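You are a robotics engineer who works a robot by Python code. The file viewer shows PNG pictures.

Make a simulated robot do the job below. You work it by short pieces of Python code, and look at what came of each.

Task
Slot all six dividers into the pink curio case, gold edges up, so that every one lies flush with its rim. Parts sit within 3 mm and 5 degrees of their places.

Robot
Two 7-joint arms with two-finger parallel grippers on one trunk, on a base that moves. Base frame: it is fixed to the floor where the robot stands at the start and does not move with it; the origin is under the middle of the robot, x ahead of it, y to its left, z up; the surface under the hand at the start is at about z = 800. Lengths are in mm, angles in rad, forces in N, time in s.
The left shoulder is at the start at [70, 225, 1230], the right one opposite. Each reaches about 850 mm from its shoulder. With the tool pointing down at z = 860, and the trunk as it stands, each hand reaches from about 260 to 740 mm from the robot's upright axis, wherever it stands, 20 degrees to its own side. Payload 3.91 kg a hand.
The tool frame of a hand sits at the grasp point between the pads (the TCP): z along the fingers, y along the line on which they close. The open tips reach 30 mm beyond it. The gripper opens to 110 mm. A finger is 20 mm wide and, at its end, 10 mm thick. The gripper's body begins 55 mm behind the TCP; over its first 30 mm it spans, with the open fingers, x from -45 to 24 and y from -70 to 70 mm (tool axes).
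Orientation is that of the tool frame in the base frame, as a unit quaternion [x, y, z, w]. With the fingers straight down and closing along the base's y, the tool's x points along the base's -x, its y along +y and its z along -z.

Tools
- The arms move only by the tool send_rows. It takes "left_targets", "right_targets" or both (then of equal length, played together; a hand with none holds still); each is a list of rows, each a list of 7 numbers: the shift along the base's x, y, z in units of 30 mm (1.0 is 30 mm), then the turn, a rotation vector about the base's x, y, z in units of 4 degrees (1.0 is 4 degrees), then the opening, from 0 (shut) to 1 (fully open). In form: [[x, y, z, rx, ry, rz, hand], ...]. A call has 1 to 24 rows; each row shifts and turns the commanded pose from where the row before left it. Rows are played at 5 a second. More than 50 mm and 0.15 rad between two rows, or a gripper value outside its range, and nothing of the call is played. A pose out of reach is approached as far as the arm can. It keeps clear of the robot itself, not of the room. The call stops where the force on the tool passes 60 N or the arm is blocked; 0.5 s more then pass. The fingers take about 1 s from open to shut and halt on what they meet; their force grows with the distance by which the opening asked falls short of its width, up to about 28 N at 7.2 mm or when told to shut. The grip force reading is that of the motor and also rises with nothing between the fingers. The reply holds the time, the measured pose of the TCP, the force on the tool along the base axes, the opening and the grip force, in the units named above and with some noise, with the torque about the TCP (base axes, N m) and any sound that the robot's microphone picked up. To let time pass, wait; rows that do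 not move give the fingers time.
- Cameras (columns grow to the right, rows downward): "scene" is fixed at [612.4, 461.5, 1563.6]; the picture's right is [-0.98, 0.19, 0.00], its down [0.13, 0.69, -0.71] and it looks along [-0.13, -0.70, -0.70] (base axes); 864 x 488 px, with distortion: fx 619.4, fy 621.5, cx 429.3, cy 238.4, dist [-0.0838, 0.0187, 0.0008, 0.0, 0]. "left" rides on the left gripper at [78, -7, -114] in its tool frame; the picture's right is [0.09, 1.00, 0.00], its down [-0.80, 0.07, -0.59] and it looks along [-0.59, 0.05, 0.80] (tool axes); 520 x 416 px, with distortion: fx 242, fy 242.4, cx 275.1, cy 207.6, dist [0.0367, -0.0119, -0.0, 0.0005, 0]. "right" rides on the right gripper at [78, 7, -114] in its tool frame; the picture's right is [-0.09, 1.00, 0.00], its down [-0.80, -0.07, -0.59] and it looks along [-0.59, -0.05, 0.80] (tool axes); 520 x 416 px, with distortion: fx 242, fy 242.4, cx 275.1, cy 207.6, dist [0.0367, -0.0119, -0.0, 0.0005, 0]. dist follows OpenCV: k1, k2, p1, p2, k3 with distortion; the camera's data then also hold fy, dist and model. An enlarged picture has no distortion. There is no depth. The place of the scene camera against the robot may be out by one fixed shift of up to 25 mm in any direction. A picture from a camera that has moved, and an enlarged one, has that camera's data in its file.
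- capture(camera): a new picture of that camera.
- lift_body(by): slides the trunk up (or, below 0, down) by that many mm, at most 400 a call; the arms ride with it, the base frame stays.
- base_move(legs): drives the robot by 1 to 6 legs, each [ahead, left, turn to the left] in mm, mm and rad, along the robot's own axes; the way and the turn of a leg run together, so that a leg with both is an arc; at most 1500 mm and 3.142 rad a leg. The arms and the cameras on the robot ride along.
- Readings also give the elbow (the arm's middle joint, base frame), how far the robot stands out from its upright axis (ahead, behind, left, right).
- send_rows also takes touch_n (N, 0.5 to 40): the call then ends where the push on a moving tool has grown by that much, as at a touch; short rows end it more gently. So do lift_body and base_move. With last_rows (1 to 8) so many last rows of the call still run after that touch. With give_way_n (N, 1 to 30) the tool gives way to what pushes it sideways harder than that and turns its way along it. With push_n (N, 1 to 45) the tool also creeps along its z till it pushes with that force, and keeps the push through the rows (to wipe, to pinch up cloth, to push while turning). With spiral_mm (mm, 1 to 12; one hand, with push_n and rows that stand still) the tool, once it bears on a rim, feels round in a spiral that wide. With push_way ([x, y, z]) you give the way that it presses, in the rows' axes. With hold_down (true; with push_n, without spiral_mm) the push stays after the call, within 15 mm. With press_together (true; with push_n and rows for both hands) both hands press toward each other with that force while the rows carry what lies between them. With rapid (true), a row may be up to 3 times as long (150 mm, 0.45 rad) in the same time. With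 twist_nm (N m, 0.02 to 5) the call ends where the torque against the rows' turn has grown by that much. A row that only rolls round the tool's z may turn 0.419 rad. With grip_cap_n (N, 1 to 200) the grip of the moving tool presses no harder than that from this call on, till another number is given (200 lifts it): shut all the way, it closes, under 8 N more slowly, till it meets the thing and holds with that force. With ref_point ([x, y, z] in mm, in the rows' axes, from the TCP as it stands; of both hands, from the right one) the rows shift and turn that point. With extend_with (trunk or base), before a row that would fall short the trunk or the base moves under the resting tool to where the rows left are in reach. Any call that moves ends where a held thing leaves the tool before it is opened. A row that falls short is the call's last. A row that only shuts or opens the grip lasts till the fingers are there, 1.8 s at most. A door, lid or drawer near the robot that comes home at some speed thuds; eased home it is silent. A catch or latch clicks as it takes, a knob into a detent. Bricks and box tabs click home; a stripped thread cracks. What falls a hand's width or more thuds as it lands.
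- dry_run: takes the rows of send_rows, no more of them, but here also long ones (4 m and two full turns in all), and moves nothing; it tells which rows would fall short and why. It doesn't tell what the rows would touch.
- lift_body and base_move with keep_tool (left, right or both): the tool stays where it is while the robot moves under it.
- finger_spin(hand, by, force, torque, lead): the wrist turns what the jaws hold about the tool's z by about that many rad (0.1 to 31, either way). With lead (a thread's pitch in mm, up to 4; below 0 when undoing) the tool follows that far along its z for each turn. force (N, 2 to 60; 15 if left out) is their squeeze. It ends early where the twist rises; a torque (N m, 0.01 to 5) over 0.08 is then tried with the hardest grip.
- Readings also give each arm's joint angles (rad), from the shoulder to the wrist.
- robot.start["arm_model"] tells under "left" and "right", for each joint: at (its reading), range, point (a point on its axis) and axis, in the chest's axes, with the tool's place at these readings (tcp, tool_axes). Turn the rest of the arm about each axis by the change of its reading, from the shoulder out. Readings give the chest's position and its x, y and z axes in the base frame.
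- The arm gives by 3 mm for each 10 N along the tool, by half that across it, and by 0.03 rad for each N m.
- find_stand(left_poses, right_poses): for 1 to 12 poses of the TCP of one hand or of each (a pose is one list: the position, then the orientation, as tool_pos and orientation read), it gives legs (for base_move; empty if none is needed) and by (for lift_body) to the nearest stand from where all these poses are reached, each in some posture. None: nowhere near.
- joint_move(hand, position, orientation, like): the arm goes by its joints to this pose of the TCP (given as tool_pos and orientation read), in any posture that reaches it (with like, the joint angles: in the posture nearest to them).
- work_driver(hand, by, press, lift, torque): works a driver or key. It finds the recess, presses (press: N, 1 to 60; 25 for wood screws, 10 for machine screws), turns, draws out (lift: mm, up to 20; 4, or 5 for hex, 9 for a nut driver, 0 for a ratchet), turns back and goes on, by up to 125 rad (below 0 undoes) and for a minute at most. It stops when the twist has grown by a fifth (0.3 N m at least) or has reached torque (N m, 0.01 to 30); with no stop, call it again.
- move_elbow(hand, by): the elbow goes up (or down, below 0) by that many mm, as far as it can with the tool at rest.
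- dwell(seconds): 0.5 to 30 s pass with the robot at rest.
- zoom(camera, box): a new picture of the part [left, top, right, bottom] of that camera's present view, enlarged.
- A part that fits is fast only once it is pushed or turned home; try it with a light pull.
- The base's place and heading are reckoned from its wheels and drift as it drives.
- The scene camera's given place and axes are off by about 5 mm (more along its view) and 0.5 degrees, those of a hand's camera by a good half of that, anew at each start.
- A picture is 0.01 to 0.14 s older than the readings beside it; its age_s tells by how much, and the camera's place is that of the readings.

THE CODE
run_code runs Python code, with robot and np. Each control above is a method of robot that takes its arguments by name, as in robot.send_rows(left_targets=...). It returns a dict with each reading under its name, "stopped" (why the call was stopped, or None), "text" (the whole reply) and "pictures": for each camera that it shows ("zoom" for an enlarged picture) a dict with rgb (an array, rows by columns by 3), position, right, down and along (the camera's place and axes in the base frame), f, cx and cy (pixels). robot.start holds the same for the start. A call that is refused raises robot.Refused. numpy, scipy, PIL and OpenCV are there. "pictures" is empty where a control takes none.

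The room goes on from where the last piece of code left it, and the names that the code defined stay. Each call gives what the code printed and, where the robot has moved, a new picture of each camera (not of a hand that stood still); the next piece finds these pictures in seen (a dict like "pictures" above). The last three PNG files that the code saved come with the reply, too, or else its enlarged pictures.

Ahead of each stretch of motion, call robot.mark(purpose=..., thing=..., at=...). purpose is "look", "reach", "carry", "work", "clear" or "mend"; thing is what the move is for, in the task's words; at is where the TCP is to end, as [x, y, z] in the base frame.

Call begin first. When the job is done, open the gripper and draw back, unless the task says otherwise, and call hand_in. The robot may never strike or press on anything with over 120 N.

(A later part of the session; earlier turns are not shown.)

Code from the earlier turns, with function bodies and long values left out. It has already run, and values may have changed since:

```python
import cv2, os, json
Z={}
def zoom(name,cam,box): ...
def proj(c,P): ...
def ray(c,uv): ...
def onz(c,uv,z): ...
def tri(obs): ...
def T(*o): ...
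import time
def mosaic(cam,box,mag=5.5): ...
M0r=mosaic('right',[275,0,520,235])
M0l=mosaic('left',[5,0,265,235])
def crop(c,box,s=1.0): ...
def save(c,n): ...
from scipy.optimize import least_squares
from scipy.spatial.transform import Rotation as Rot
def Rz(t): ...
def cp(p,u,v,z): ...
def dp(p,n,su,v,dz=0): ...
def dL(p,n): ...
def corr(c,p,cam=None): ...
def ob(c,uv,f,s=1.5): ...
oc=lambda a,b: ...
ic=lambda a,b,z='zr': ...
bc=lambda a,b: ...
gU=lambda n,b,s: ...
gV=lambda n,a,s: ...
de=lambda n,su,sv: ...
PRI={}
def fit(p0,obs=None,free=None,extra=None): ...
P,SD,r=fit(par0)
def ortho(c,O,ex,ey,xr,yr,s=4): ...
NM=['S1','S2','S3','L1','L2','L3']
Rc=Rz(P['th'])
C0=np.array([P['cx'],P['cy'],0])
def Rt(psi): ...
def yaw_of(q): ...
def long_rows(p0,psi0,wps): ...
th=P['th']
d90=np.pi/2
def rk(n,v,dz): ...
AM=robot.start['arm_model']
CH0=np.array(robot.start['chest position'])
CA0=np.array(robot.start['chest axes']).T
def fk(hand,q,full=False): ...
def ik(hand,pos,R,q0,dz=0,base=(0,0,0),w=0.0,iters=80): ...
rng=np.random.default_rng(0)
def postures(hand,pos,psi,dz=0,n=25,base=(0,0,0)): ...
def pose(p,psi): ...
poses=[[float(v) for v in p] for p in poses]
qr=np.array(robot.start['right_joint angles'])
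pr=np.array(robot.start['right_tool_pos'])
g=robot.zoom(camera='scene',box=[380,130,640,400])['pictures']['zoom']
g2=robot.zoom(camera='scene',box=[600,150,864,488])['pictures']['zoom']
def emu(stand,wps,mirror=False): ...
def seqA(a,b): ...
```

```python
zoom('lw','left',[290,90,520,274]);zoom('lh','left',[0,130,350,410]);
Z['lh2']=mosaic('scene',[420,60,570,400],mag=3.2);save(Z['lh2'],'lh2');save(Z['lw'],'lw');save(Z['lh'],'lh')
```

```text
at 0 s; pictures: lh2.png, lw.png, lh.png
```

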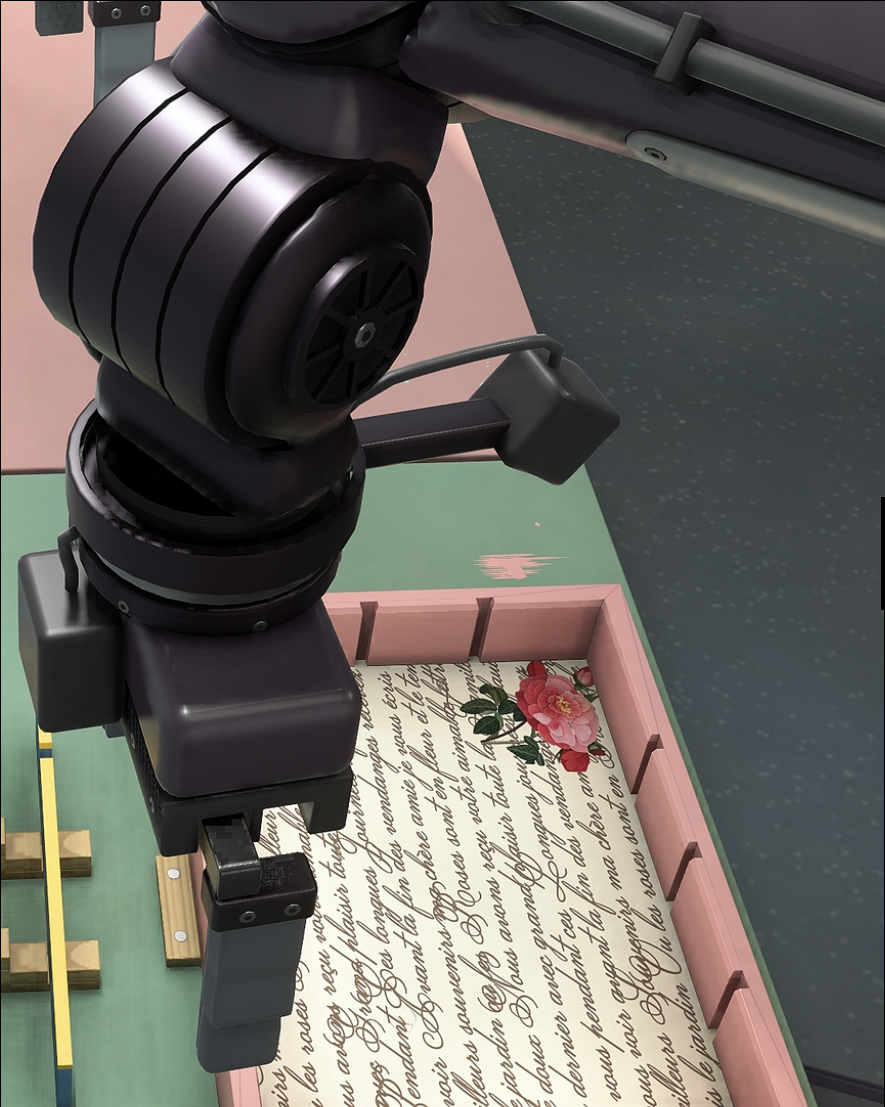

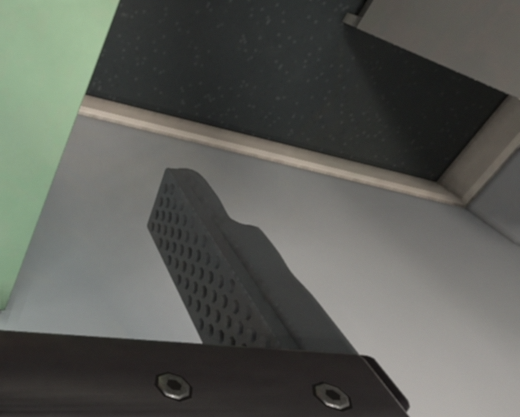

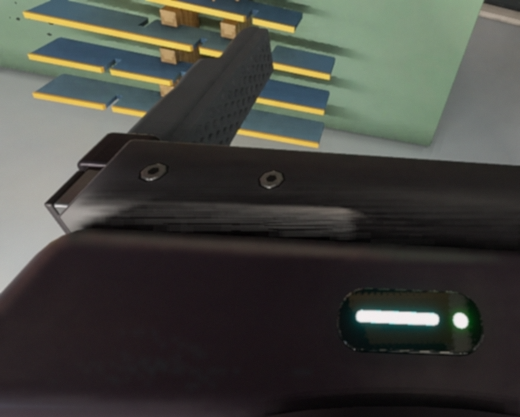

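```python
c=corr(Z['lw'],P,'left')
for q,z in [((86,94),0),((438,180),0),((80,115),80),((465,205),80),((80,115),100),((465,205),100)]:
    print(q,z,Rc.T@(onz(c,q,z)-C0))
c=corr(Z['lh'],P,'left');print('table corner',Rc.T@(onz(c,(431,144),805)-C0))
def onplane(c,uv,O,n):
    d=ray(c,uv);return c['position']+d*((O-c['position'])@n)/(d@n)
for h,pts in(('right',[(76,286),(104,246),(456,223),(488,277),(81,300),(490,282),(15,400),(25,350),(515,300)]),('left',[(50,285),(84,218),(458,252),(491,303),(45,288),(0,335),(510,318)])):
    c=robot.start['pictures'][h];Tp=np.array(robot.start[h+'_tool_pos']);TR=Rot.from_quat(robot.start[h+'_orientation']).as_matrix()
    print(h,[tuple((TR.T@(onplane(c,q,Tp+24*TR[:,0],TR[:,0])-Tp)).round(0)[1:]) for q in pts])
c=corr(Z['lh2'],P,'scene');Tp=np.array(robot.start['left_tool_pos']);TR=Rot.from_quat(robot.start['left_orientation']).as_matrix()
for q in [(355,712),(352,770),(348,828)]: print('x=24',TR.T@(onplane(c,q,Tp+24*TR[:,0],TR[:,0])-Tp))
for q in [(160,722),(163,797),(166,850)]: print('x=-24',TR.T@(onplane(c,q,Tp-24*TR[:,0],TR[:,0])-Tp))
j6=Tp-190*TR[:,2];ax=np.array(AM['left']['axis'][5]);d=ray(c,(364,334))
print('j6 cap',np.linalg.lstsq(np.stack([ax,-d],1),c['position']-j6,rcond=None))
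print('j6 px',proj(c,j6),'mm/px',np.dot(j6-c['position'],c['along'])/c['f'])
```

```text
(86, 94) 0 [439.16 547.33   0.  ]
(438, 180) 0 [ 435.84 1485.99    0.  ]
(80, 115) 80 [463.11 527.99  80.  ]
(465, 205) 80 [ 455.49 1515.33   80.  ]
(80, 115) 100 [456.64 522.14 100.  ]
(465, 205) 100 [ 449.14 1492.56  100.  ]
table corner [443.1  314.06 805.  ]
right [(np.float64(-55.0), np.float64(-70.0)), (np.float64(-56.0), np.float64(-55.0)), (np.float64(58.0), np.float64(-55.0)), (np.float64(53.0), np.float64(-75.0)), (np.float64(-50.0), np.float64(-75.0)), (np.float64(53.0), np.float64(-76.0)), (np.float64(-49.0), np.float64(-97.0)), (np.float64(-55.0), np.float64(-87.0)), (np.float64(55.0), np.float64(-81.0))]
left [(np.float64(-57.0), np.float64(-77.0)), (np.float64(-65.0), np.float64(-52.0)), (np.float64(58.0), np.float64(-56.0)), (np.float64(55.0), np.float64(-75.0)), (np.float64(-58.0), np.float64(-78.0)), (np.float64(-58.0), np.float64(-89.0)), (np.float64(57.0), np.float64(-79.0))]
x=24 [ 24.    50.73 -96.54]
x=24 [ 24.    54.29 -80.44]
x=24 [ 24.    57.45 -63.01]
x=-24 [ -24.     59.66 -113.7 ]
x=-24 [-24.    65.55 -95.66]
x=-24 [-24.    70.53 -83.31]
j6 cap (array([ 39.61, 399.76]), array([2.95]), np.int32(2), array([1.22, 0.71]))
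j6 px [[219.75 251.52]] mm/px 0.20843480555926128
at 0 s; pictures: none, as the robot has not moved
```

```python
uh=Rc[:,0];vh=Rc[:,1];zh=np.array([0,0,1.])
def lean(a): return Rot.from_rotvec(-vh*a)   # a>0: top of the hand toward the robot
print(lean(0.06).apply(zh))
def long_rows2(p0,R0,psi0,wps):
    rows=[];p=np.array(p0,float);ps=psi0;R=R0;a0=0
    for q,s,a in wps:
        q=np.array(q,float);k=max(1,int(np.ceil(abs(s-ps)/1.6)))
        for i in range(k):
            f=(i+1)/k;Rn=Rot.from_rotvec(a0*(1-f)+np.array(a)*f)*Rt(ps+(s-ps)*f)
            rows.append([float(v) for v in list((q-p)/30/k)+list(np.degrees((Rn*R.inv()).as_rotvec())/4)+[0.2]]);R=Rn
        p=q;ps=s;a0=np.array(a)
    return rows
def emu(stand,wps,mirror=False):
    bx,by,bt,dz=stand;W=[]
    for p,s,a in wps:
        q=Rz(bt).T@(np.array(p)-[bx,by,dz]);s2=s-bt;av=Rz(bt).T@(-vh*a)
        if mirror: q=q*[1,-1,1];s2=-s2;av=av*[-1,1,-1]
        W.append((q,s2,av))
    t=robot.dry_run(left_targets=long_rows2(robot.start['left_tool_pos'],Rt(0),0,W))['text']
    return 'OK' if t.startswith('every') else t[28:150]
def seqA(a,b,la=0.06):
    g=rk('L3',8,4)-uh*47*la;up=lean(la).apply(zh)
    return [(g+up*45-uh*10,a,la),(g,a,la),(g+up*30,a,la),(g+zh*45-uh*100,a,0),(cp(P,P['U1'],-8,925),b,0),(cp(P,P['U1'],-8,858),b,0),(cp(P,P['U1'],-8,905),b,0),(rk('L2',8,55),a,0),(rk('L2',8,4),a,0)]
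for st in [(-15,0,0,0),(0,0,0,0),(0,0,0,-40),(15,0,0,0),(30,0,0,0),(45,0,0,0)]:
    print('R',st,emu(st,seqA(th+d90,th+3*d90),True))
for bt in(-0.3,-0.38,-0.45,-0.52,-0.6):
  for dz in(-40,0,50):
    st=(0,0,bt,dz);print('L',st,emu(st,seqA(th-d90,th-3*d90)))
zoom('base','scene',[640,362,864,488]);
```

```text
[-0.06  0.01  1.  ]
R (-15, 0, 0, 0) row 1, 2, 3, 10, 11 (row 1: joint 3 at its end (1 is at the shoulder); short by 18.0 mm and 0.087 rad; another posture of 
R (0, 0, 0, 0) row 2, 3 (row 2: joint 3 at its end (1 is at the shoulder); short by 34.0 mm and 0.0 rad; another posture of the arm reach
R (0, 0, 0, -40) row 2, 3 (row 2: joint 3 at its end (1 is at the shoulder); short by 34.0 mm and 0.0 rad; another posture of the arm reach
R (15, 0, 0, 0) OK
R (30, 0, 0, 0) OK
R (45, 0, 0, 0) OK
L (0, 0, -0.3, -40) row 2, 3 (row 2: joint 3 at its end (1 is at the shoulder); short by 19.0 mm and 0.0 rad; another posture of the arm reach
L (0, 0, -0.3, 0) row 2, 3 (row 2: joint 3 at its end (1 is at the shoulder); short by 13.0 mm and 0.0 rad; another posture of the arm reach
L (0, 0, -0.3, 50) row 2, 3 (row 2: joint 3 at its end (1 is at the shoulder); short by 34.0 mm and 0.0 rad; another posture of the arm reach
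L (0, 0, -0.38, -40) OK
L (0, 0, -0.38, 0) OK
L (0, 0, -0.38, 50) OK
L (0, 0, -0.45, -40) OK
L (0, 0, -0.45, 0) OK
L (0, 0, -0.45, 50) OK
L (0, 0, -0.52, -40) OK
L (0, 0, -0.52, 0) OK
L (0, 0, -0.52, 50) OK
L (0, 0, -0.6, -40) row 6 (row 6: joint 4, 5 at its end (1 is at the shoulder); short by 26.0 mm and 0.227 rad; another posture of the arm rea
L (0, 0, -0.6, 0) OK
L (0, 0, -0.6, 50) OK
at 0 s; pictures: scene, 112_zoom.png
```

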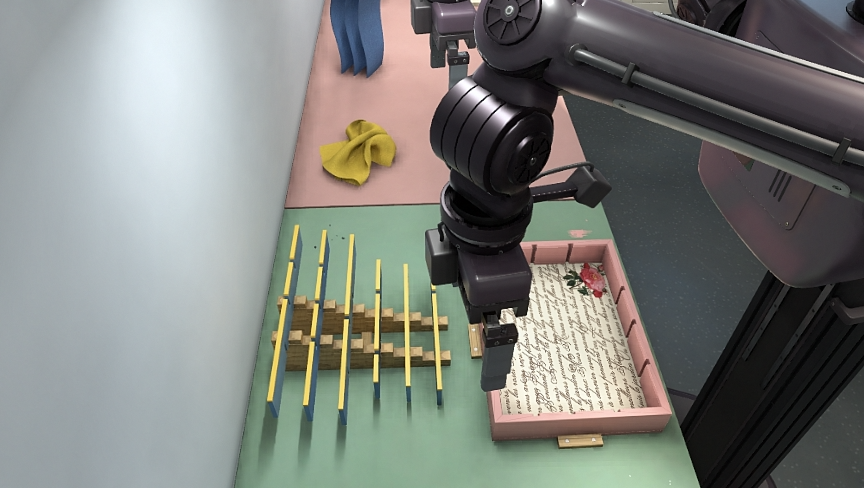

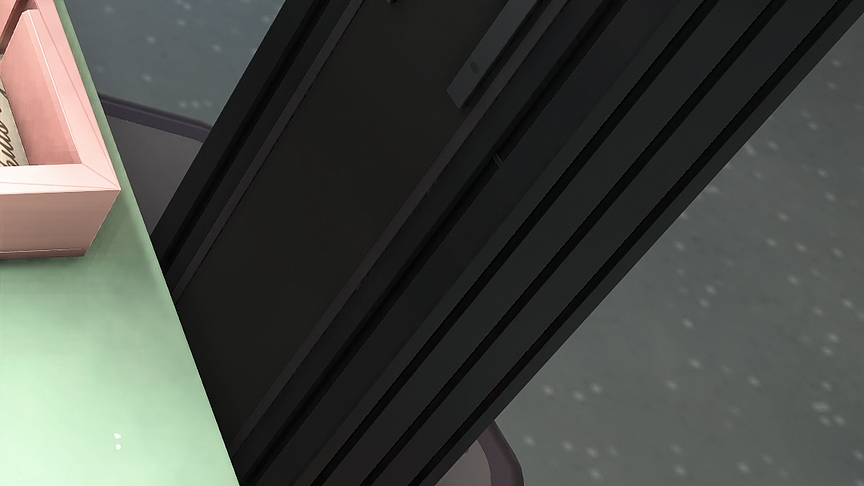

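```python
c=corr(Z['base'],P,'scene')
for z in(150,200,250,300):
    print(z,[onz(c,q,z)[:2] for q in [(100,94),(210,126),(495,420),(521,466),(523,486)]])
print('table edge',[ (onz(c,q,805)[:2],(Rc.T@(onz(c,q,805)-C0))[:2]) for q in [(66,0),(240,486)]])
c=corr(robot.start['pictures']['scene'],P,'scene');print('junction',[(Rc.T@(onz(c,q,805)-C0))[:2] for q in [(286,208),(603,204)]])
print(robot.find_stand(left_poses=[[float(v) for v in pose(rk('L2',8,4),th-d90)]])['text'])
print(robot.find_stand(left_poses=[[float(v) for v in pose(rk('L3',8,4),th-d90)]])['text'])
print(robot.find_stand(left_poses=[[float(v) for v in pose(cp(P,P['U1'],-8,858),th+d90)]])['text'])
zoom('edge','scene',[520,60,760,240]);
```

```text
150 [array([-178.99, -277.96]), array([-245.27, -237.93]), array([-320.68,   -1.09]), array([-319.37,   29.56]), array([-312.95,   41.47])]
200 [array([-151.48, -251.92]), array([-215.42, -213.31]), array([-288.17,   15.18]), array([-286.9 ,   44.75]), array([-280.71,   56.23])]
250 [array([-123.96, -225.88]), array([-185.56, -188.68]), array([-255.65,   31.45]), array([-254.43,   59.94]), array([-248.46,   71.  ])]
300 [array([ -96.44, -199.84]), array([-155.71, -164.05]), array([-223.14,   47.72]), array([-221.96,   75.13]), array([-216.22,   85.77])]
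table edge [(array([174.82,  19.56]), array([-143.39,   47.68])), (array([205.44, 216.28]), array([-142.37,  246.77]))]
junction [array([ 444.64, -315.69]), array([-144.71, -300.68])]
legs: [[150.0, -75.0, 0.0]]
by: 0.0
legs: [[150.0, -150.0, 0.0]]
by: 0.0
legs: []
by: 0.0
at 0 s; pictures: scene, 117_zoom.png
```

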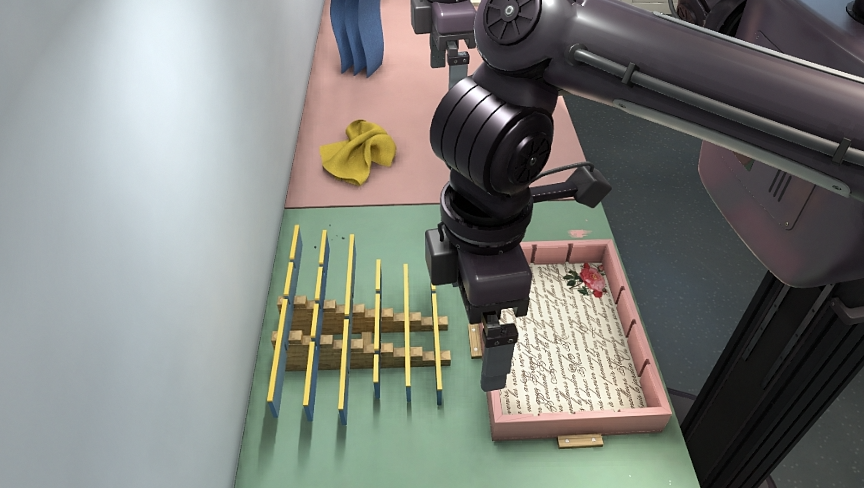

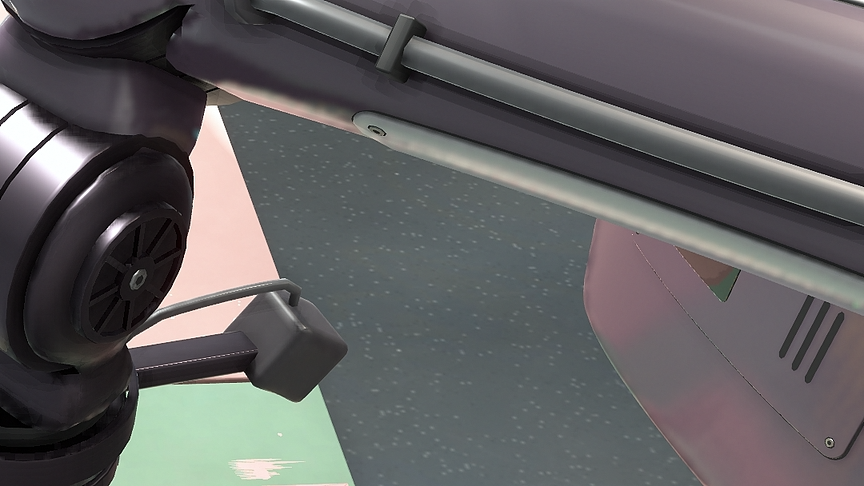

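```python
LOG=[]
def rep(o):
    LOG.append(o)
    R=Rot.from_quat(o['left_orientation']);zz=R.as_matrix()[:,2]
    print('t',o['time_s'],'stopped',o['stopped'],'| pos',o['left_tool_pos'],'yaw %.2f'%np.degrees(yaw_of(o['left_orientation'])),'z-axis(mrad)',(zz[:2]*1000).round(1),'F',o['left_wrist_force'],'M',o['left_moment'],'open',o['left_opening'],'grip',o['left_grasp_force'],'\n  q',o['left_joint angles'])
robot.mark(purpose='reach',thing='long divider with three top notches',at=[503,-108,1135])
o=robot.base_move(legs=[[0,0,-0.47]]);print(o['text']);rep(o)
```

```text
time_s: 1.9
left_tool_pos: [504.5, -105.6, 1135.3]
left_orientation: [0.231, 0.973, 0.002, -0.002]
left_wrist_force: [0.2, 0.0, 0.4]
left_moment: [0.0, 0.01, -0.03]
left_opening: 110.1
left_grasp_force: 0.1
left_joint angles: [2.272, 0.457, -2.0, 1.623, -1.463, 0.611, 2.634]
left_elbow: [409.9, 176.9, 1403.0]
right_tool_pos: [281.2, -428.1, 1157.1]
right_orientation: [0.231, 0.973, 0.0, -0.001]
right_wrist_force: [-0.4, 0.3, 0.0]
right_moment: [0.0, -0.01, 0.03]
right_opening: 110.0
right_grasp_force: 0.1
right_joint angles: [-0.379, 2.48, 0.627, 1.918, -1.258, 0.775, 2.513]
right_elbow: [-23.3, -435.5, 1450.4]
trunk travel left (down, up): [-725.0, 215.0]
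robot x, y, heading: [2.1, 2.0, -0.47]
stands out: [549.0, 265.0, 417.0, 480.0]
chest position: [4.2, -2.9, 1229.9]
chest axes: [[0.8934, -0.4491, -0.0041], [0.4491, 0.8935, -0.0002], [0.0037, -0.0017, 1.0]]
t 1.9 stopped None | pos [504.5, -105.6, 1135.3] yaw -26.71 z-axis(mrad) [-3.   4.8] F [0.2, 0.0, 0.4] M [0.0, 0.01, -0.03] open 110.1 grip 0.1 
  q [2.272, 0.457, -2.0, 1.623, -1.463, 0.611, 2.634]
at 2 s; pictures: scene, right, left
```

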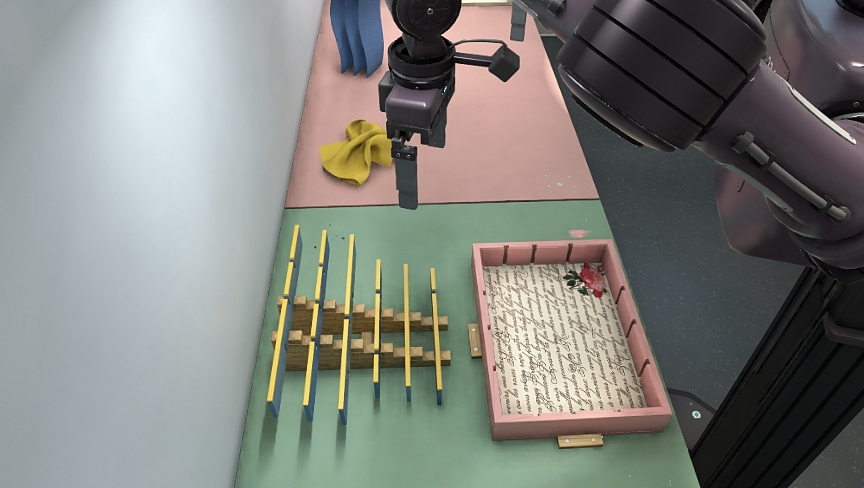

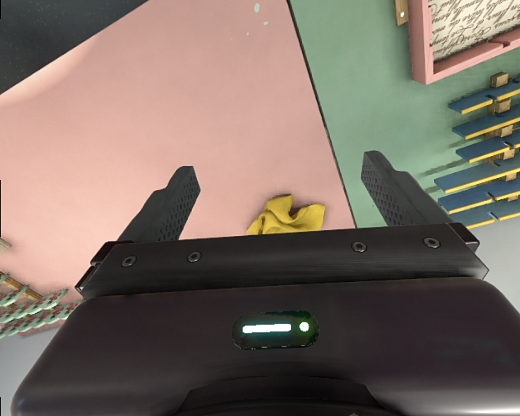

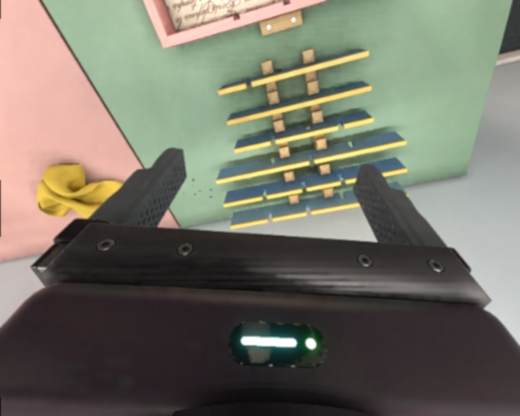

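```python
M1s=mosaic('scene',[255,215,680,455]);M1l=mosaic('left',[135,0,420,232]);M1r=mosaic('right',[385,0,520,230])
Z['B1']=crop(M1s,[1150,100,2398,1349]);save(Z['B1'],'B1');save(M1l,'M1l');save(M1r,'M1r')
print(M1l['position'],seen['left']['position'],M1l['along'],seen['left']['along'])
```

```text
[ 429.7  -76.6 1247.6] [ 429.7  -76.6 1247.6] [ 0.55 -0.22 -0.81] [ 0.55 -0.22 -0.81]
at 2 s; pictures: B1.png, M1l.png, M1r.png
```

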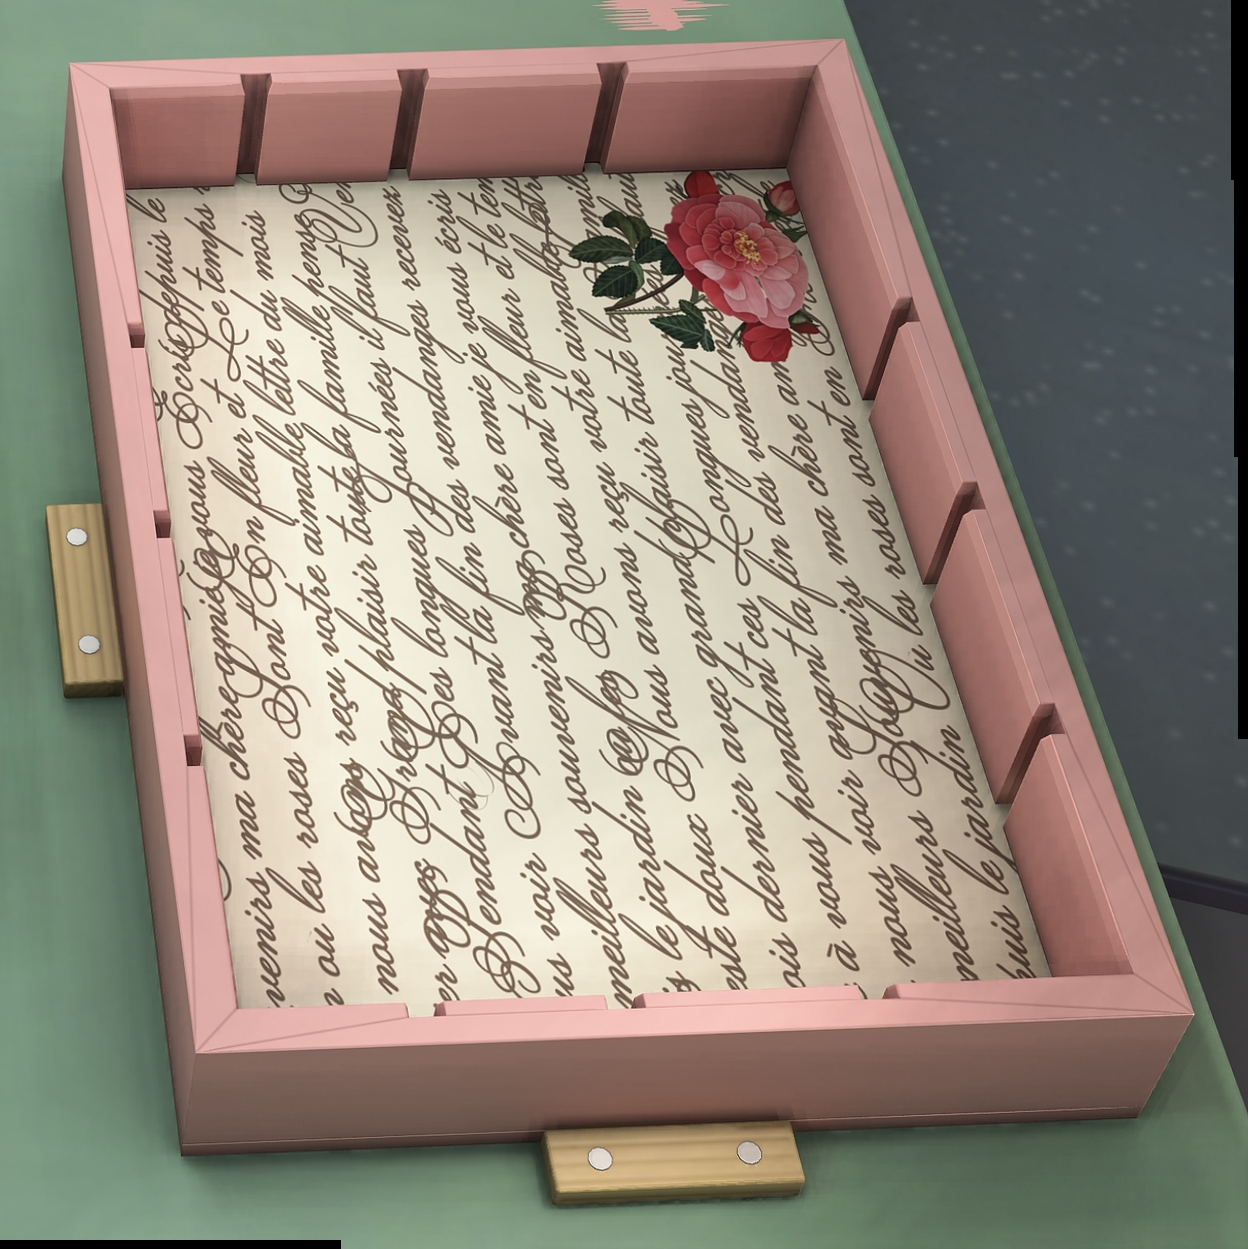

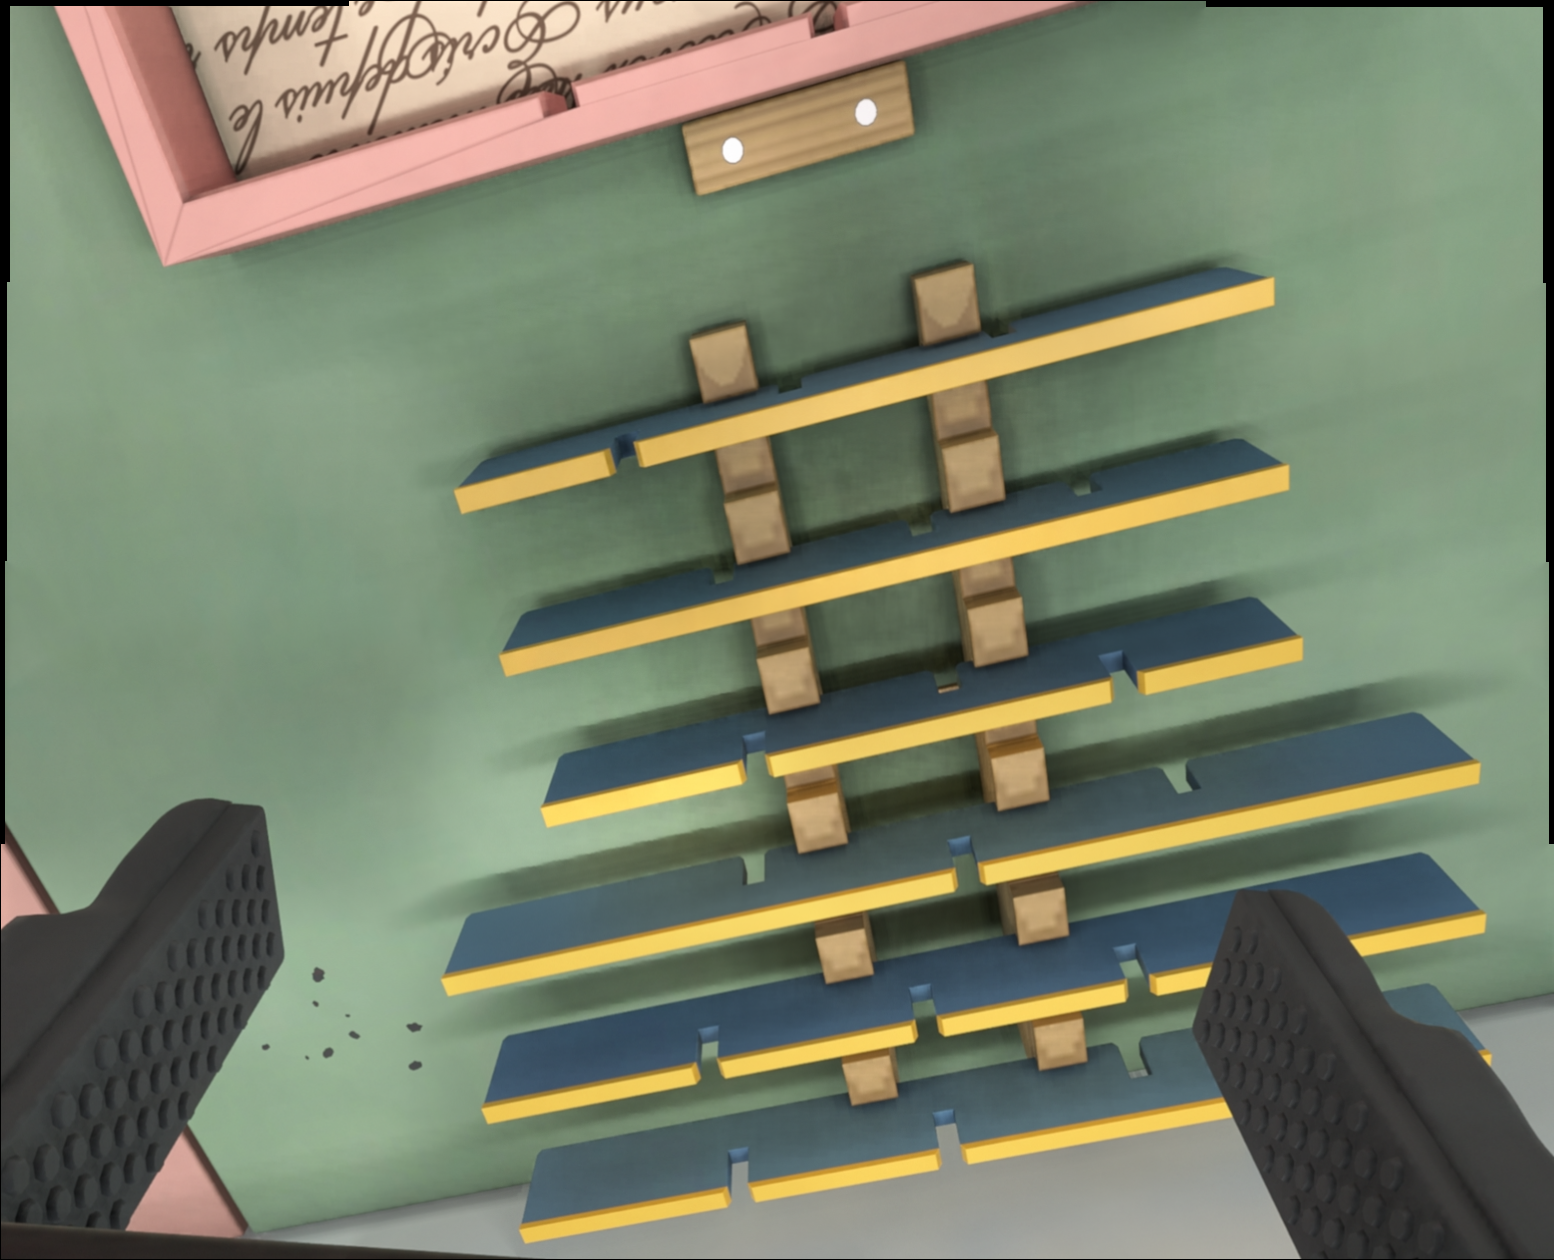

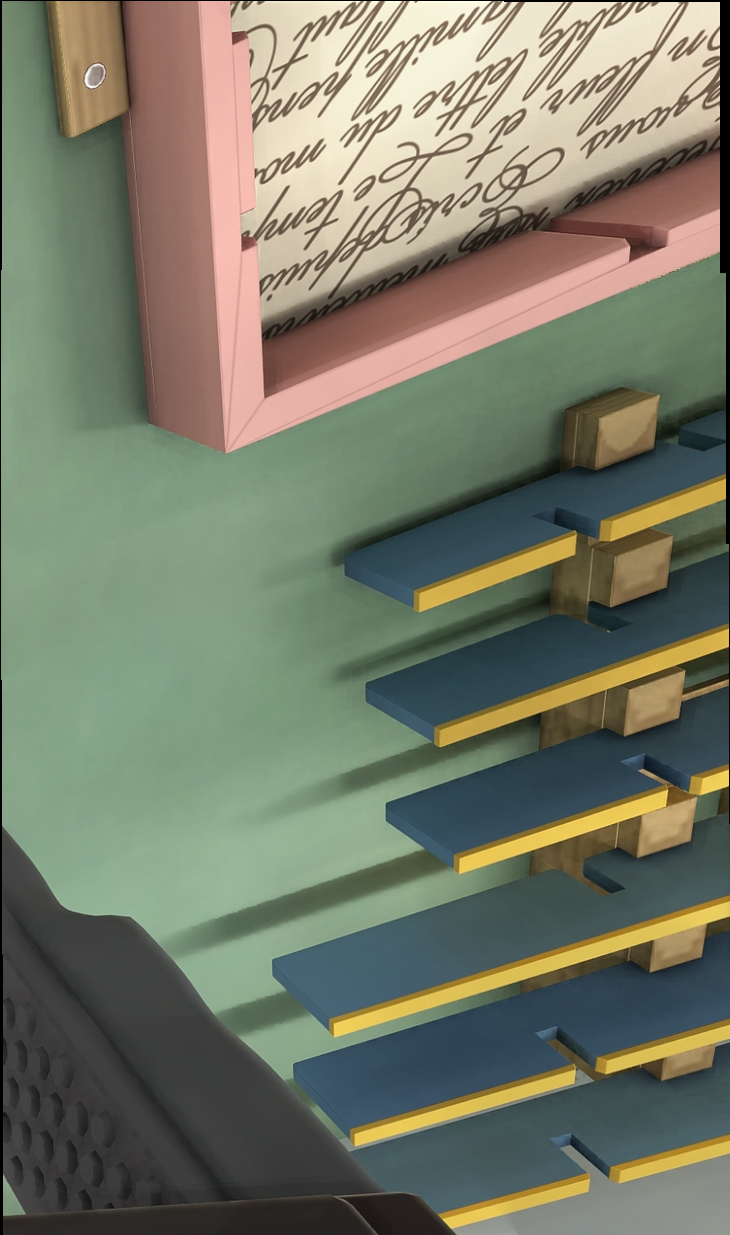

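```python
from scipy.ndimage import map_coordinates,gaussian_filter1d
# geometry in the case frame: u (short way), v (long way), z from the rim
G=dict(X=P['cx'],Y=P['cy'],ZR=P['zr'],TH=P['th']*1000,A=115.2,B=159.8,w=10.8,H=43.6,U1=-44.6,U2=14.8,U3=61.3,V1=-54.2,V2=9.7,V3=78.9,gw=7.0,gd=4.0,t=6.0,hg=2.5,Ls=216.6,Ll=305.3,nwt=9.4,nw=7.2,dh=43.,ox=0.,oy=0.,oth=0.)
for n in NM:
    q=Rc.T@(dp(P,n,0,0)-C0);G.update({n+'u':q[0],n+'v':0.,n+'z':q[2]-P['zr'],n+'a':0.})
for c in('scene','left','right'):
    for k in range(6):G[c+str(k)]=P[c+str(k)]
def notches(g,n):
    U=[g['U1'],g['U2'],g['U3']];V=[g['V1'],g['V2'],g['V3']]
    return dict(S1=[-U[2]],S2=[],S3=[U[0],U[2]],L1=[V[1]],L2=[-V[2],-V[1],-V[0]],L3=[-V[2],-V[1]])[n]
def div_edges(g,n):
    """local frame: x thickness, y length (rack +v), z up from the top. returns list of (P0,P1,normal,kind)"""
    L=(g['Ls'] if n[0]=='S' else g['Ll'])/2;h=g['t']/2;hg=g['hg'];E=[]
    ns=notches(g,n);bounds=[(-L,-L)]
    for x in ns: bounds+=[(x-g['nwt']/2,x-g['nw']/2),(x+g['nwt']/2,x+g['nw']/2)]
    bounds.append((L,L))
    for i in range(0,len(bounds),2):
        (a,a2),(b,b2)=bounds[i],bounds[i+1]
        for s in(-1,1):
            E.append(([s*h,a,0],[s*h,b,0],[s,0,0],'top'));E.append(([s*h,a,-hg],[s*h,b,-hg],[s,0,0],'low'))
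        for y,y2,s in((a,a2,-1),(b,b2,1)):
            nn=[0,s,abs(y2-y)/hg]
            E.append(([-h,y,0],[h,y,0],nn,'top'));E.append(([-h,y2,-hg],[h,y2,-hg],nn,'low'))
    return E
def case_edges(g):
    A_,B_,w,H=g['A'],g['B'],g['w'],g['H'];a,b=A_-w,B_-w;E=[]
    for s in(-1,1):
        E.append(([s*A_,-B_,0],[s*A_,B_,0],[s,0,0],'out'));E.append(([-A_,s*B_,0],[A_,s*B_,0],[0,s,0],'out'))
        for ax,names,lim,wall in((0,'V',b,a),(1,'U',a,b)):
            xs=[g[names+str(i)] for i in(1,2,3)];bd=[-lim]
            for x in xs: bd+=[x-g['gw']/2,x+g['gw']/2]
            bd.append(lim)
            mk=(lambda t,z:[s*wall,t,z]) if ax==0 else (lambda t,z:[t,s*wall,z])
            nn=[-s,0,0] if ax==0 else [0,-s,0]
            for i in range(0,8,2):
                E.append((mk(bd[i]+2,0),mk(bd[i+1]-2,0),nn,'itop'));E.append((mk(bd[i],-H),mk(bd[i+1],-H),nn,'ifloor'))
            for x in bd[1:-1]: E.append((mk(x,-5),mk(x,-H+2),nn,'groove'))
    return E
def rack_pose(g,n): return Rz(g[n+'a']/1000),np.array([g[n+'u'],g[n+'v'],g[n+'z']])
def cam_in_case(pic,g):
    c=pic['c'];R=pic['R0'];p=c['position'];cam=pic['cam']
    e=np.array([g[cam+str(k)] for k in range(6)])
    if pic['id']+'0' in g:
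        n_=np.array([g[pic['id']+str(k)] for k in range(6)]);dR=Rot.from_rotvec(n_[3:]/1000).as_matrix()
        p=pic['tcp']+dR@(p-pic['tcp'])+n_[:3];R=dR@R
    p=p+R@e[:3];R=R@Rot.from_rotvec(e[3:]/1000).as_matrix()
    if pic.get('old'):
        Ro=Rz(g['oth']/1000);p=Ro@p+[g['ox'],g['oy'],0];R=Ro@R
    W=Rz(g['TH']/1000).T
    return W@R,W@(p-[g['X'],g['Y'],g['ZR']])
def pj(pic,Rp,Pts):
    R,p=Rp;d=(np.atleast_2d(Pts)-p)@R;c=pic['c']
    return np.stack([c['f']*d[:,0]/d[:,2]+c['cx'],c['f']*d[:,1]/d[:,2]+c['cy']],1)
PICS={}
def addpic(id,c,cam,tcp=None,old=False,objs=None):
    R=np.stack([c['right'],c['down'],c['along']],1);a,_,b=np.linalg.svd(R)
    PICS[id]=dict(id=id,c=c,cam=cam,R0=a@b,tcp=None if tcp is None else np.array(tcp,float),old=old,objs=objs if objs is not None else {**{'case':None},**{n:rack_pose for n in NM}},img=cv2.GaussianBlur(c['rgb'].astype(np.float32),(0,0),0.8))
    if cam!='scene':
        for k in range(6):G[id+str(k)]=0.;PR[id+str(k)]=(0,0.35 if k<3 else 2.0)
    return PICS[id]
PR=dict(PRI);PR.update(ox=(0,4),oy=(0,4),oth=(0,8),dh=(43,0.5),gd=(4,.2))
def obj_edges(pic,g,o,cache=None):
    key=o
    if cache is not None and key in cache: arr=cache[key]
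    else:
        E=case_edges(g) if o=='case' else div_edges(g,o)
        arr=(np.array([e[0] for e in E],float),np.array([e[1] for e in E],float),np.array([e[2] for e in E],float),[e[3] for e in E])
        if cache is not None: cache[key]=arr
    if o=='case': return arr
    R,t=pic['objs'][o](g,o)
    return arr[0]@R.T+t,arr[1]@R.T+t,arr[2]@R.T,arr[3]
def isgold(x): return (x[...,0]>140)&(x[...,0]-x[...,2]>95)&(x[...,1]>0.62*x[...,0])&(x[...,2]<0.56*x[...,0])
def ispink(x): return (x[...,0]>x[...,1]*1.17)&(np.abs(x[...,1]-x[...,2])<0.13*x[...,0])&(x[...,0]>70)
def measure(pic,g,rad,only=None):
    Rp=cam_in_case(pic,g);img=pic['img'];Hh,Ww=img.shape[:2];out={}
    ss=np.arange(-rad-5,rad+5.01,0.5)
    for o in pic['objs']:
        if only and o not in only: continue
        P0,P1,N,K=obj_edges(pic,g,o);ids=[];pts=[]
        for i in range(len(K)):
            vis=(Rp[1]-P0[i])@N[i]>0;k=K[i]
            if k in('top','itop') and vis: continue
            if k in('low','ifloor','groove') and not vis: continue
            ln=np.linalg.norm(P1[i]-P0[i])
            if ln<8: ts=np.array([.3,.5,.7])
            else: m=max(3,int(ln/7));ts=np.linspace(2.5/ln,1-2.5/ln,m)
            S=P0[i]+ts[:,None]*(P1[i]-P0[i])
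            if ((S-Rp[1])@Rp[0][:,2]).min()<20: continue
            uv=pj(pic,Rp,S);d=uv[-1]-uv[0];d/=np.linalg.norm(d);nn=np.array([-d[1],d[0]])
            if o!='case':
                ref=S[0]+(np.array([0,0,1.]) if k=='low' else -N[i]*[1,1,0])
                if (pj(pic,Rp,ref)[0]-uv[0])@nn>0: nn=-nn
            for q in uv:
                if not(rad+10<q[0]<Ww-rad-10 and rad+10<q[1]<Hh-rad-10): continue
                xy=q+ss[:,None,None]*nn+np.array([-1.5,0,1.5])[None,:,None]*d
                pr=cv2.remap(img,xy[...,0].astype(np.float32),xy[...,1].astype(np.float32),cv2.INTER_LINEAR).mean(1)
                if pr.max(1).min()<3: continue
                if o!='case': gr=-np.gradient(pr[:,0]-pr[:,2]+0.0*pr[:,1])
                else: gr=np.linalg.norm(np.gradient(pr,axis=0),axis=1)
                gr=gaussian_filter1d(gr,1.0);j=10+np.argmax(gr[10:-10])
                if j in(10,len(ss)-11) or gr[j]<(5 if o!='case' else 3): continue
                if o!='case':
                    if not isgold(pr[j-7]) or isgold(pr[j+9]) or pr[j+9].max()<45: continue
                elif not(ispink(pr[j-8]) or ispink(pr[j+8])): continue
                den=gr[j-1]-2*gr[j]+gr[j+1];off=0.5*(gr[j-1]-gr[j+1])/den if den<0 else 0
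                ids.append(i);pts.append(q+nn*(ss[j]+off*0.5))
        if ids: out[o]=(np.array(ids),np.array(pts))
    if only and 'meas' in pic:
        for o in only: pic['meas'].pop(o,None)
        pic['meas'].update(out)
    else: pic['meas']=out
def pic_res(pic,g,cache,only=None):
    Rp=cam_in_case(pic,g);r=[]
    for o,(ids,pts) in pic['meas'].items():
        if only and o not in only: continue
        P0,P1,_,_=obj_edges(pic,g,o,cache)
        a=((P0[ids]-Rp[1])@Rp[0]);b=((P1[ids]-Rp[1])@Rp[0]);l=np.cross(a,b);c=pic['c']
        x=np.stack([(pts[:,0]-c['cx'])/c['f'],(pts[:,1]-c['cy'])/c['f'],np.ones(len(pts))],1)
        r.append((l*x).sum(1)/np.linalg.norm(l[:,:2],axis=1)*c['f'])
    if 'floor' in pic and not only:
        ref=PICS['s1'];Rr=cam_in_case(ref,g);u0,u1=pic['floor'];c=ref['c']
        d=np.stack([(u0[:,0]-c['cx'])/c['f'],(u0[:,1]-c['cy'])/c['f'],np.ones(len(u0))],1)@Rr[0].T
        X=Rr[1]+d*((-g['H']-Rr[1][2])/d[:,2])[:,None]
        r.append((pj(pic,Rp,X)-u1).ravel()*pic.get('fw',0.6))
    return np.concatenate(r) if r else np.zeros(0)
def solve(ids,free=None,fs=1.0,extra=None,only=None):
    ks=free or [k for k in G if not any(k[:-1]==i for i in PICS if i not in ids) and k not in FIX]
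    def res(x):
        g=dict(G);g.update(zip(ks,x));cache={}
        r=np.concatenate([pic_res(PICS[i],g,cache,only) for i in ids])
        r=np.sign(r)*np.sqrt(fs*fs*np.log1p((r/fs)**2))
        pr=[(g[k]-PR[k][0])/PR[k][1] for k in ks if k in PR]+[(g[k]-G[k])/30 for k in ks]
        return np.r_[r,pr,extra(g) if extra else []]
    x=np.array([G[k] for k in ks],float);r0=res(x);lam=1e-4
    for it in range(25):
        J=np.stack([(res(x+1e-3*e)-r0)/1e-3 for e in np.eye(len(x))],1);Hs=J.T@J
        for tr in range(8):
            dx=-np.linalg.solve(Hs+lam*np.eye(len(x)),J.T@r0);r1=res(x+dx)
            if r1@r1<r0@r0: break
            lam=lam*10+1e-2
        else: break
        x=x+dx;imp=r0@r0-r1@r1;r0=r1;lam/=10
        if imp<0.05: break
    G.update(zip(ks,map(float,x)))
    return dict(zip(ks,np.sqrt(np.diag(np.linalg.inv(Hs)))))
FIX=set()
def overlay(pic,name,box=None,s=1):
    im=pic['c']['rgb'].copy();Rp=cam_in_case(pic,G)
    x0,y0=0,0
    if box: im=crop(pic['c'],box,s)['rgb'];x0,y0=box[:2]
    for o in pic['objs']:
        P0,P1,N,K=obj_edges(pic,G,o)
        for a,b in zip(P0,P1):
            if min((a-Rp[1])@Rp[0][:,2],(b-Rp[1])@Rp[0][:,2])<10: continue
            uv=(pj(pic,Rp,np.array([a,b]))-[x0,y0])*s
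            cv2.line(im,tuple((uv[0]*16).astype(int).tolist()),tuple((uv[1]*16).astype(int).tolist()),(0,255,255),1,cv2.LINE_AA,4)
        if o in pic.get('meas',{}):
            for q in (pic['meas'][o][1]-[x0,y0])*s: cv2.circle(im,tuple((q*16).astype(int).tolist()),32,(255,0,0),-1,cv2.LINE_AA,4)
    save(im,name)
def stats(ids):
    for i in ids:
        r=pic_res(PICS[i],G,{});print(i,len(r),'med|r| %.2f'%np.median(np.abs(r)),'>2px:',(np.abs(r)>2).sum(),[round(G[i+str(k)],2) for k in range(6)] if i+'0' in G else '')
def show(sd,ks=None): print(', '.join(f'{k}={G[k]:.2f}±{sd[k]:.2f}' for k in (ks or sd) if not any(k[:-1]==i for i in PICS)))
addpic('s1',M1s,'scene');addpic('l0_',M0l,'left',robot.start['left_tool_pos'],True);addpic('r0_',M0r,'right',robot.start['right_tool_pos'],True)
addpic('l1_',M1l,'left',o['left_tool_pos']);addpic('r1_',M1r,'right',o['right_tool_pos'])
def pnp_init(id,pairs):
    pic=PICS[id];ks=[id+str(k) for k in range(6)]
    def res(x):
        g=dict(G);g.update(zip(ks,x));return np.r_[(pj(pic,cam_in_case(pic,g),np.array([p for p,_ in pairs]))-np.array([u for _,u in pairs])).ravel(),x/10]
    s=least_squares(res,np.zeros(6));G.update(zip(ks,s.x));print(id,s.x,np.abs(s.fun).max())
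def dc(n,su,sv): R,t=rack_pose(G,n);return t+R@np.array([su*3,sv*(G['Ls'] if n[0]=='S' else G['Ll'])/2,0])
pnp_init('l1_',[([G['A'],-G['B'],0],(165,265)),(dc('S1',1,-1),(461,514)),(dc('S1',1,1),(1274,304)),(dc('L1',1,-1),(447,996)),(dc('L1',1,1),(1479,782)),(dc('L3',1,-1),(525,1243))])
pnp_init('r1_',[([G['A'],-G['B'],0],(227,452)),(dc('S1',1,-1),(420,611)),(dc('S3',1,-1),(459,872)),(dc('L1',1,-1),(335,1036)),(dc('L2',1,-1),(356,1145)),([G['A']-6.8,G['V1']+4.3,0],(667,245))])
ids=list(PICS);t=time.time()
for rad in(5,3):
    for i in ids: measure(PICS[i],G,rad)
    sd=solve(ids);stats(ids)
show(sd);print(time.time()-t)
overlay(PICS['s1'],'ov1',[1150,100,2398,1349]);overlay(PICS['l1_'],'ov2')
```

```text
l1_ [ 2.4   0.54  1.07 -0.73  3.68 -0.13] 0.7998495996274073
r1_ [ 0.48  0.28  0.11 -0.83 -1.78 -1.99] 0.48442190005812336
s1 805 med|r| 0.12 >2px: 46 
l0_ 479 med|r| 0.10 >2px: 10 [0.02, 0.13, -0.63, -0.1, 0.63, -0.34]
r0_ 474 med|r| 0.09 >2px: 20 [-0.02, -0.13, 0.14, 0.5, 0.7, 0.63]
l1_ 498 med|r| 0.10 >2px: 8 [0.04, -0.08, 0.59, -0.24, -0.37, 0.38]
r1_ 217 med|r| 0.09 >2px: 10 [0.07, 0.14, -0.1, -0.91, -0.45, -0.66]
s1 789 med|r| 0.10 >2px: 12 
l0_ 478 med|r| 0.10 >2px: 3 [0.01, 0.12, -0.63, 0.04, 0.66, -0.39]
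r0_ 463 med|r| 0.09 >2px: 5 [-0.01, -0.12, 0.2, 0.5, 0.97, 0.58]
l1_ 501 med|r| 0.10 >2px: 1 [0.06, -0.08, 0.59, -0.35, -0.31, 0.41]
r1_ 210 med|r| 0.09 >2px: 4 [0.06, 0.13, -0.16, -0.96, -0.6, -0.62]
X=310.82±1.79, Y=-47.60±2.05, ZR=851.11±3.44, TH=-149.42±2.83, A=116.43±0.83, B=161.33±1.15, w=11.81±0.09, H=43.91±0.33, U1=-44.84±0.33, U2=14.86±0.15, U3=61.68±0.44, V1=-54.75±0.40, V2=9.92±0.09, V3=79.57±0.57, gw=6.72±0.09, gd=4.00±0.20, t=6.20±0.05, hg=2.93±0.06, Ls=218.35±1.56, Ll=307.87±2.19, nwt=9.59±0.14, nw=6.69±0.10, dh=43.00±0.50, ox=0.15±1.07, oy=-0.74±1.58, oth=0.67±1.50, S1u=184.12±1.31, S1v=-0.06±0.07, S1z=0.37±0.13, S1a=-0.10±0.33, S2u=225.95±1.61, S2v=-0.06±0.08, S2z=12.25±0.17, S2a=-0.22±0.33, S3u=267.75±1.91, S3v=-0.04±0.07, S3z=24.15±0.23, S3a=-0.19±0.37, L1u=309.51±2.20, L1v=-0.04±0.09, L1z=36.11±0.32, L1a=-0.15±0.30, L2u=351.34±2.50, L2v=-0.09±0.09, L2z=48.01±0.40, L2a=-0.14±0.34, L3u=393.10±2.80, L3v=-0.11±0.10, L3z=59.90±0.49, L3a=-0.16±0.37, scene0=7.91±2.83, scene1=-3.08±2.68, scene2=-6.19±5.40, scene3=-3.42±0.44, scene4=-0.62±2.06, scene5=2.61±2.03, left0=3.06±2.04, left1=3.27±1.77, left2=4.40±1.79, left3=0.59±1.55, left4=0.84±2.04, left5=-0.19±2.43, right0=0.32±2.26, right1=0.48±1.79, right2=-2.32±1.77, right3=0.54±1.56, right4=-0.27±2.06, right5=0.37±2.44
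19.587539196014404
at 2 s; pictures: ov1.png, ov2.png
```

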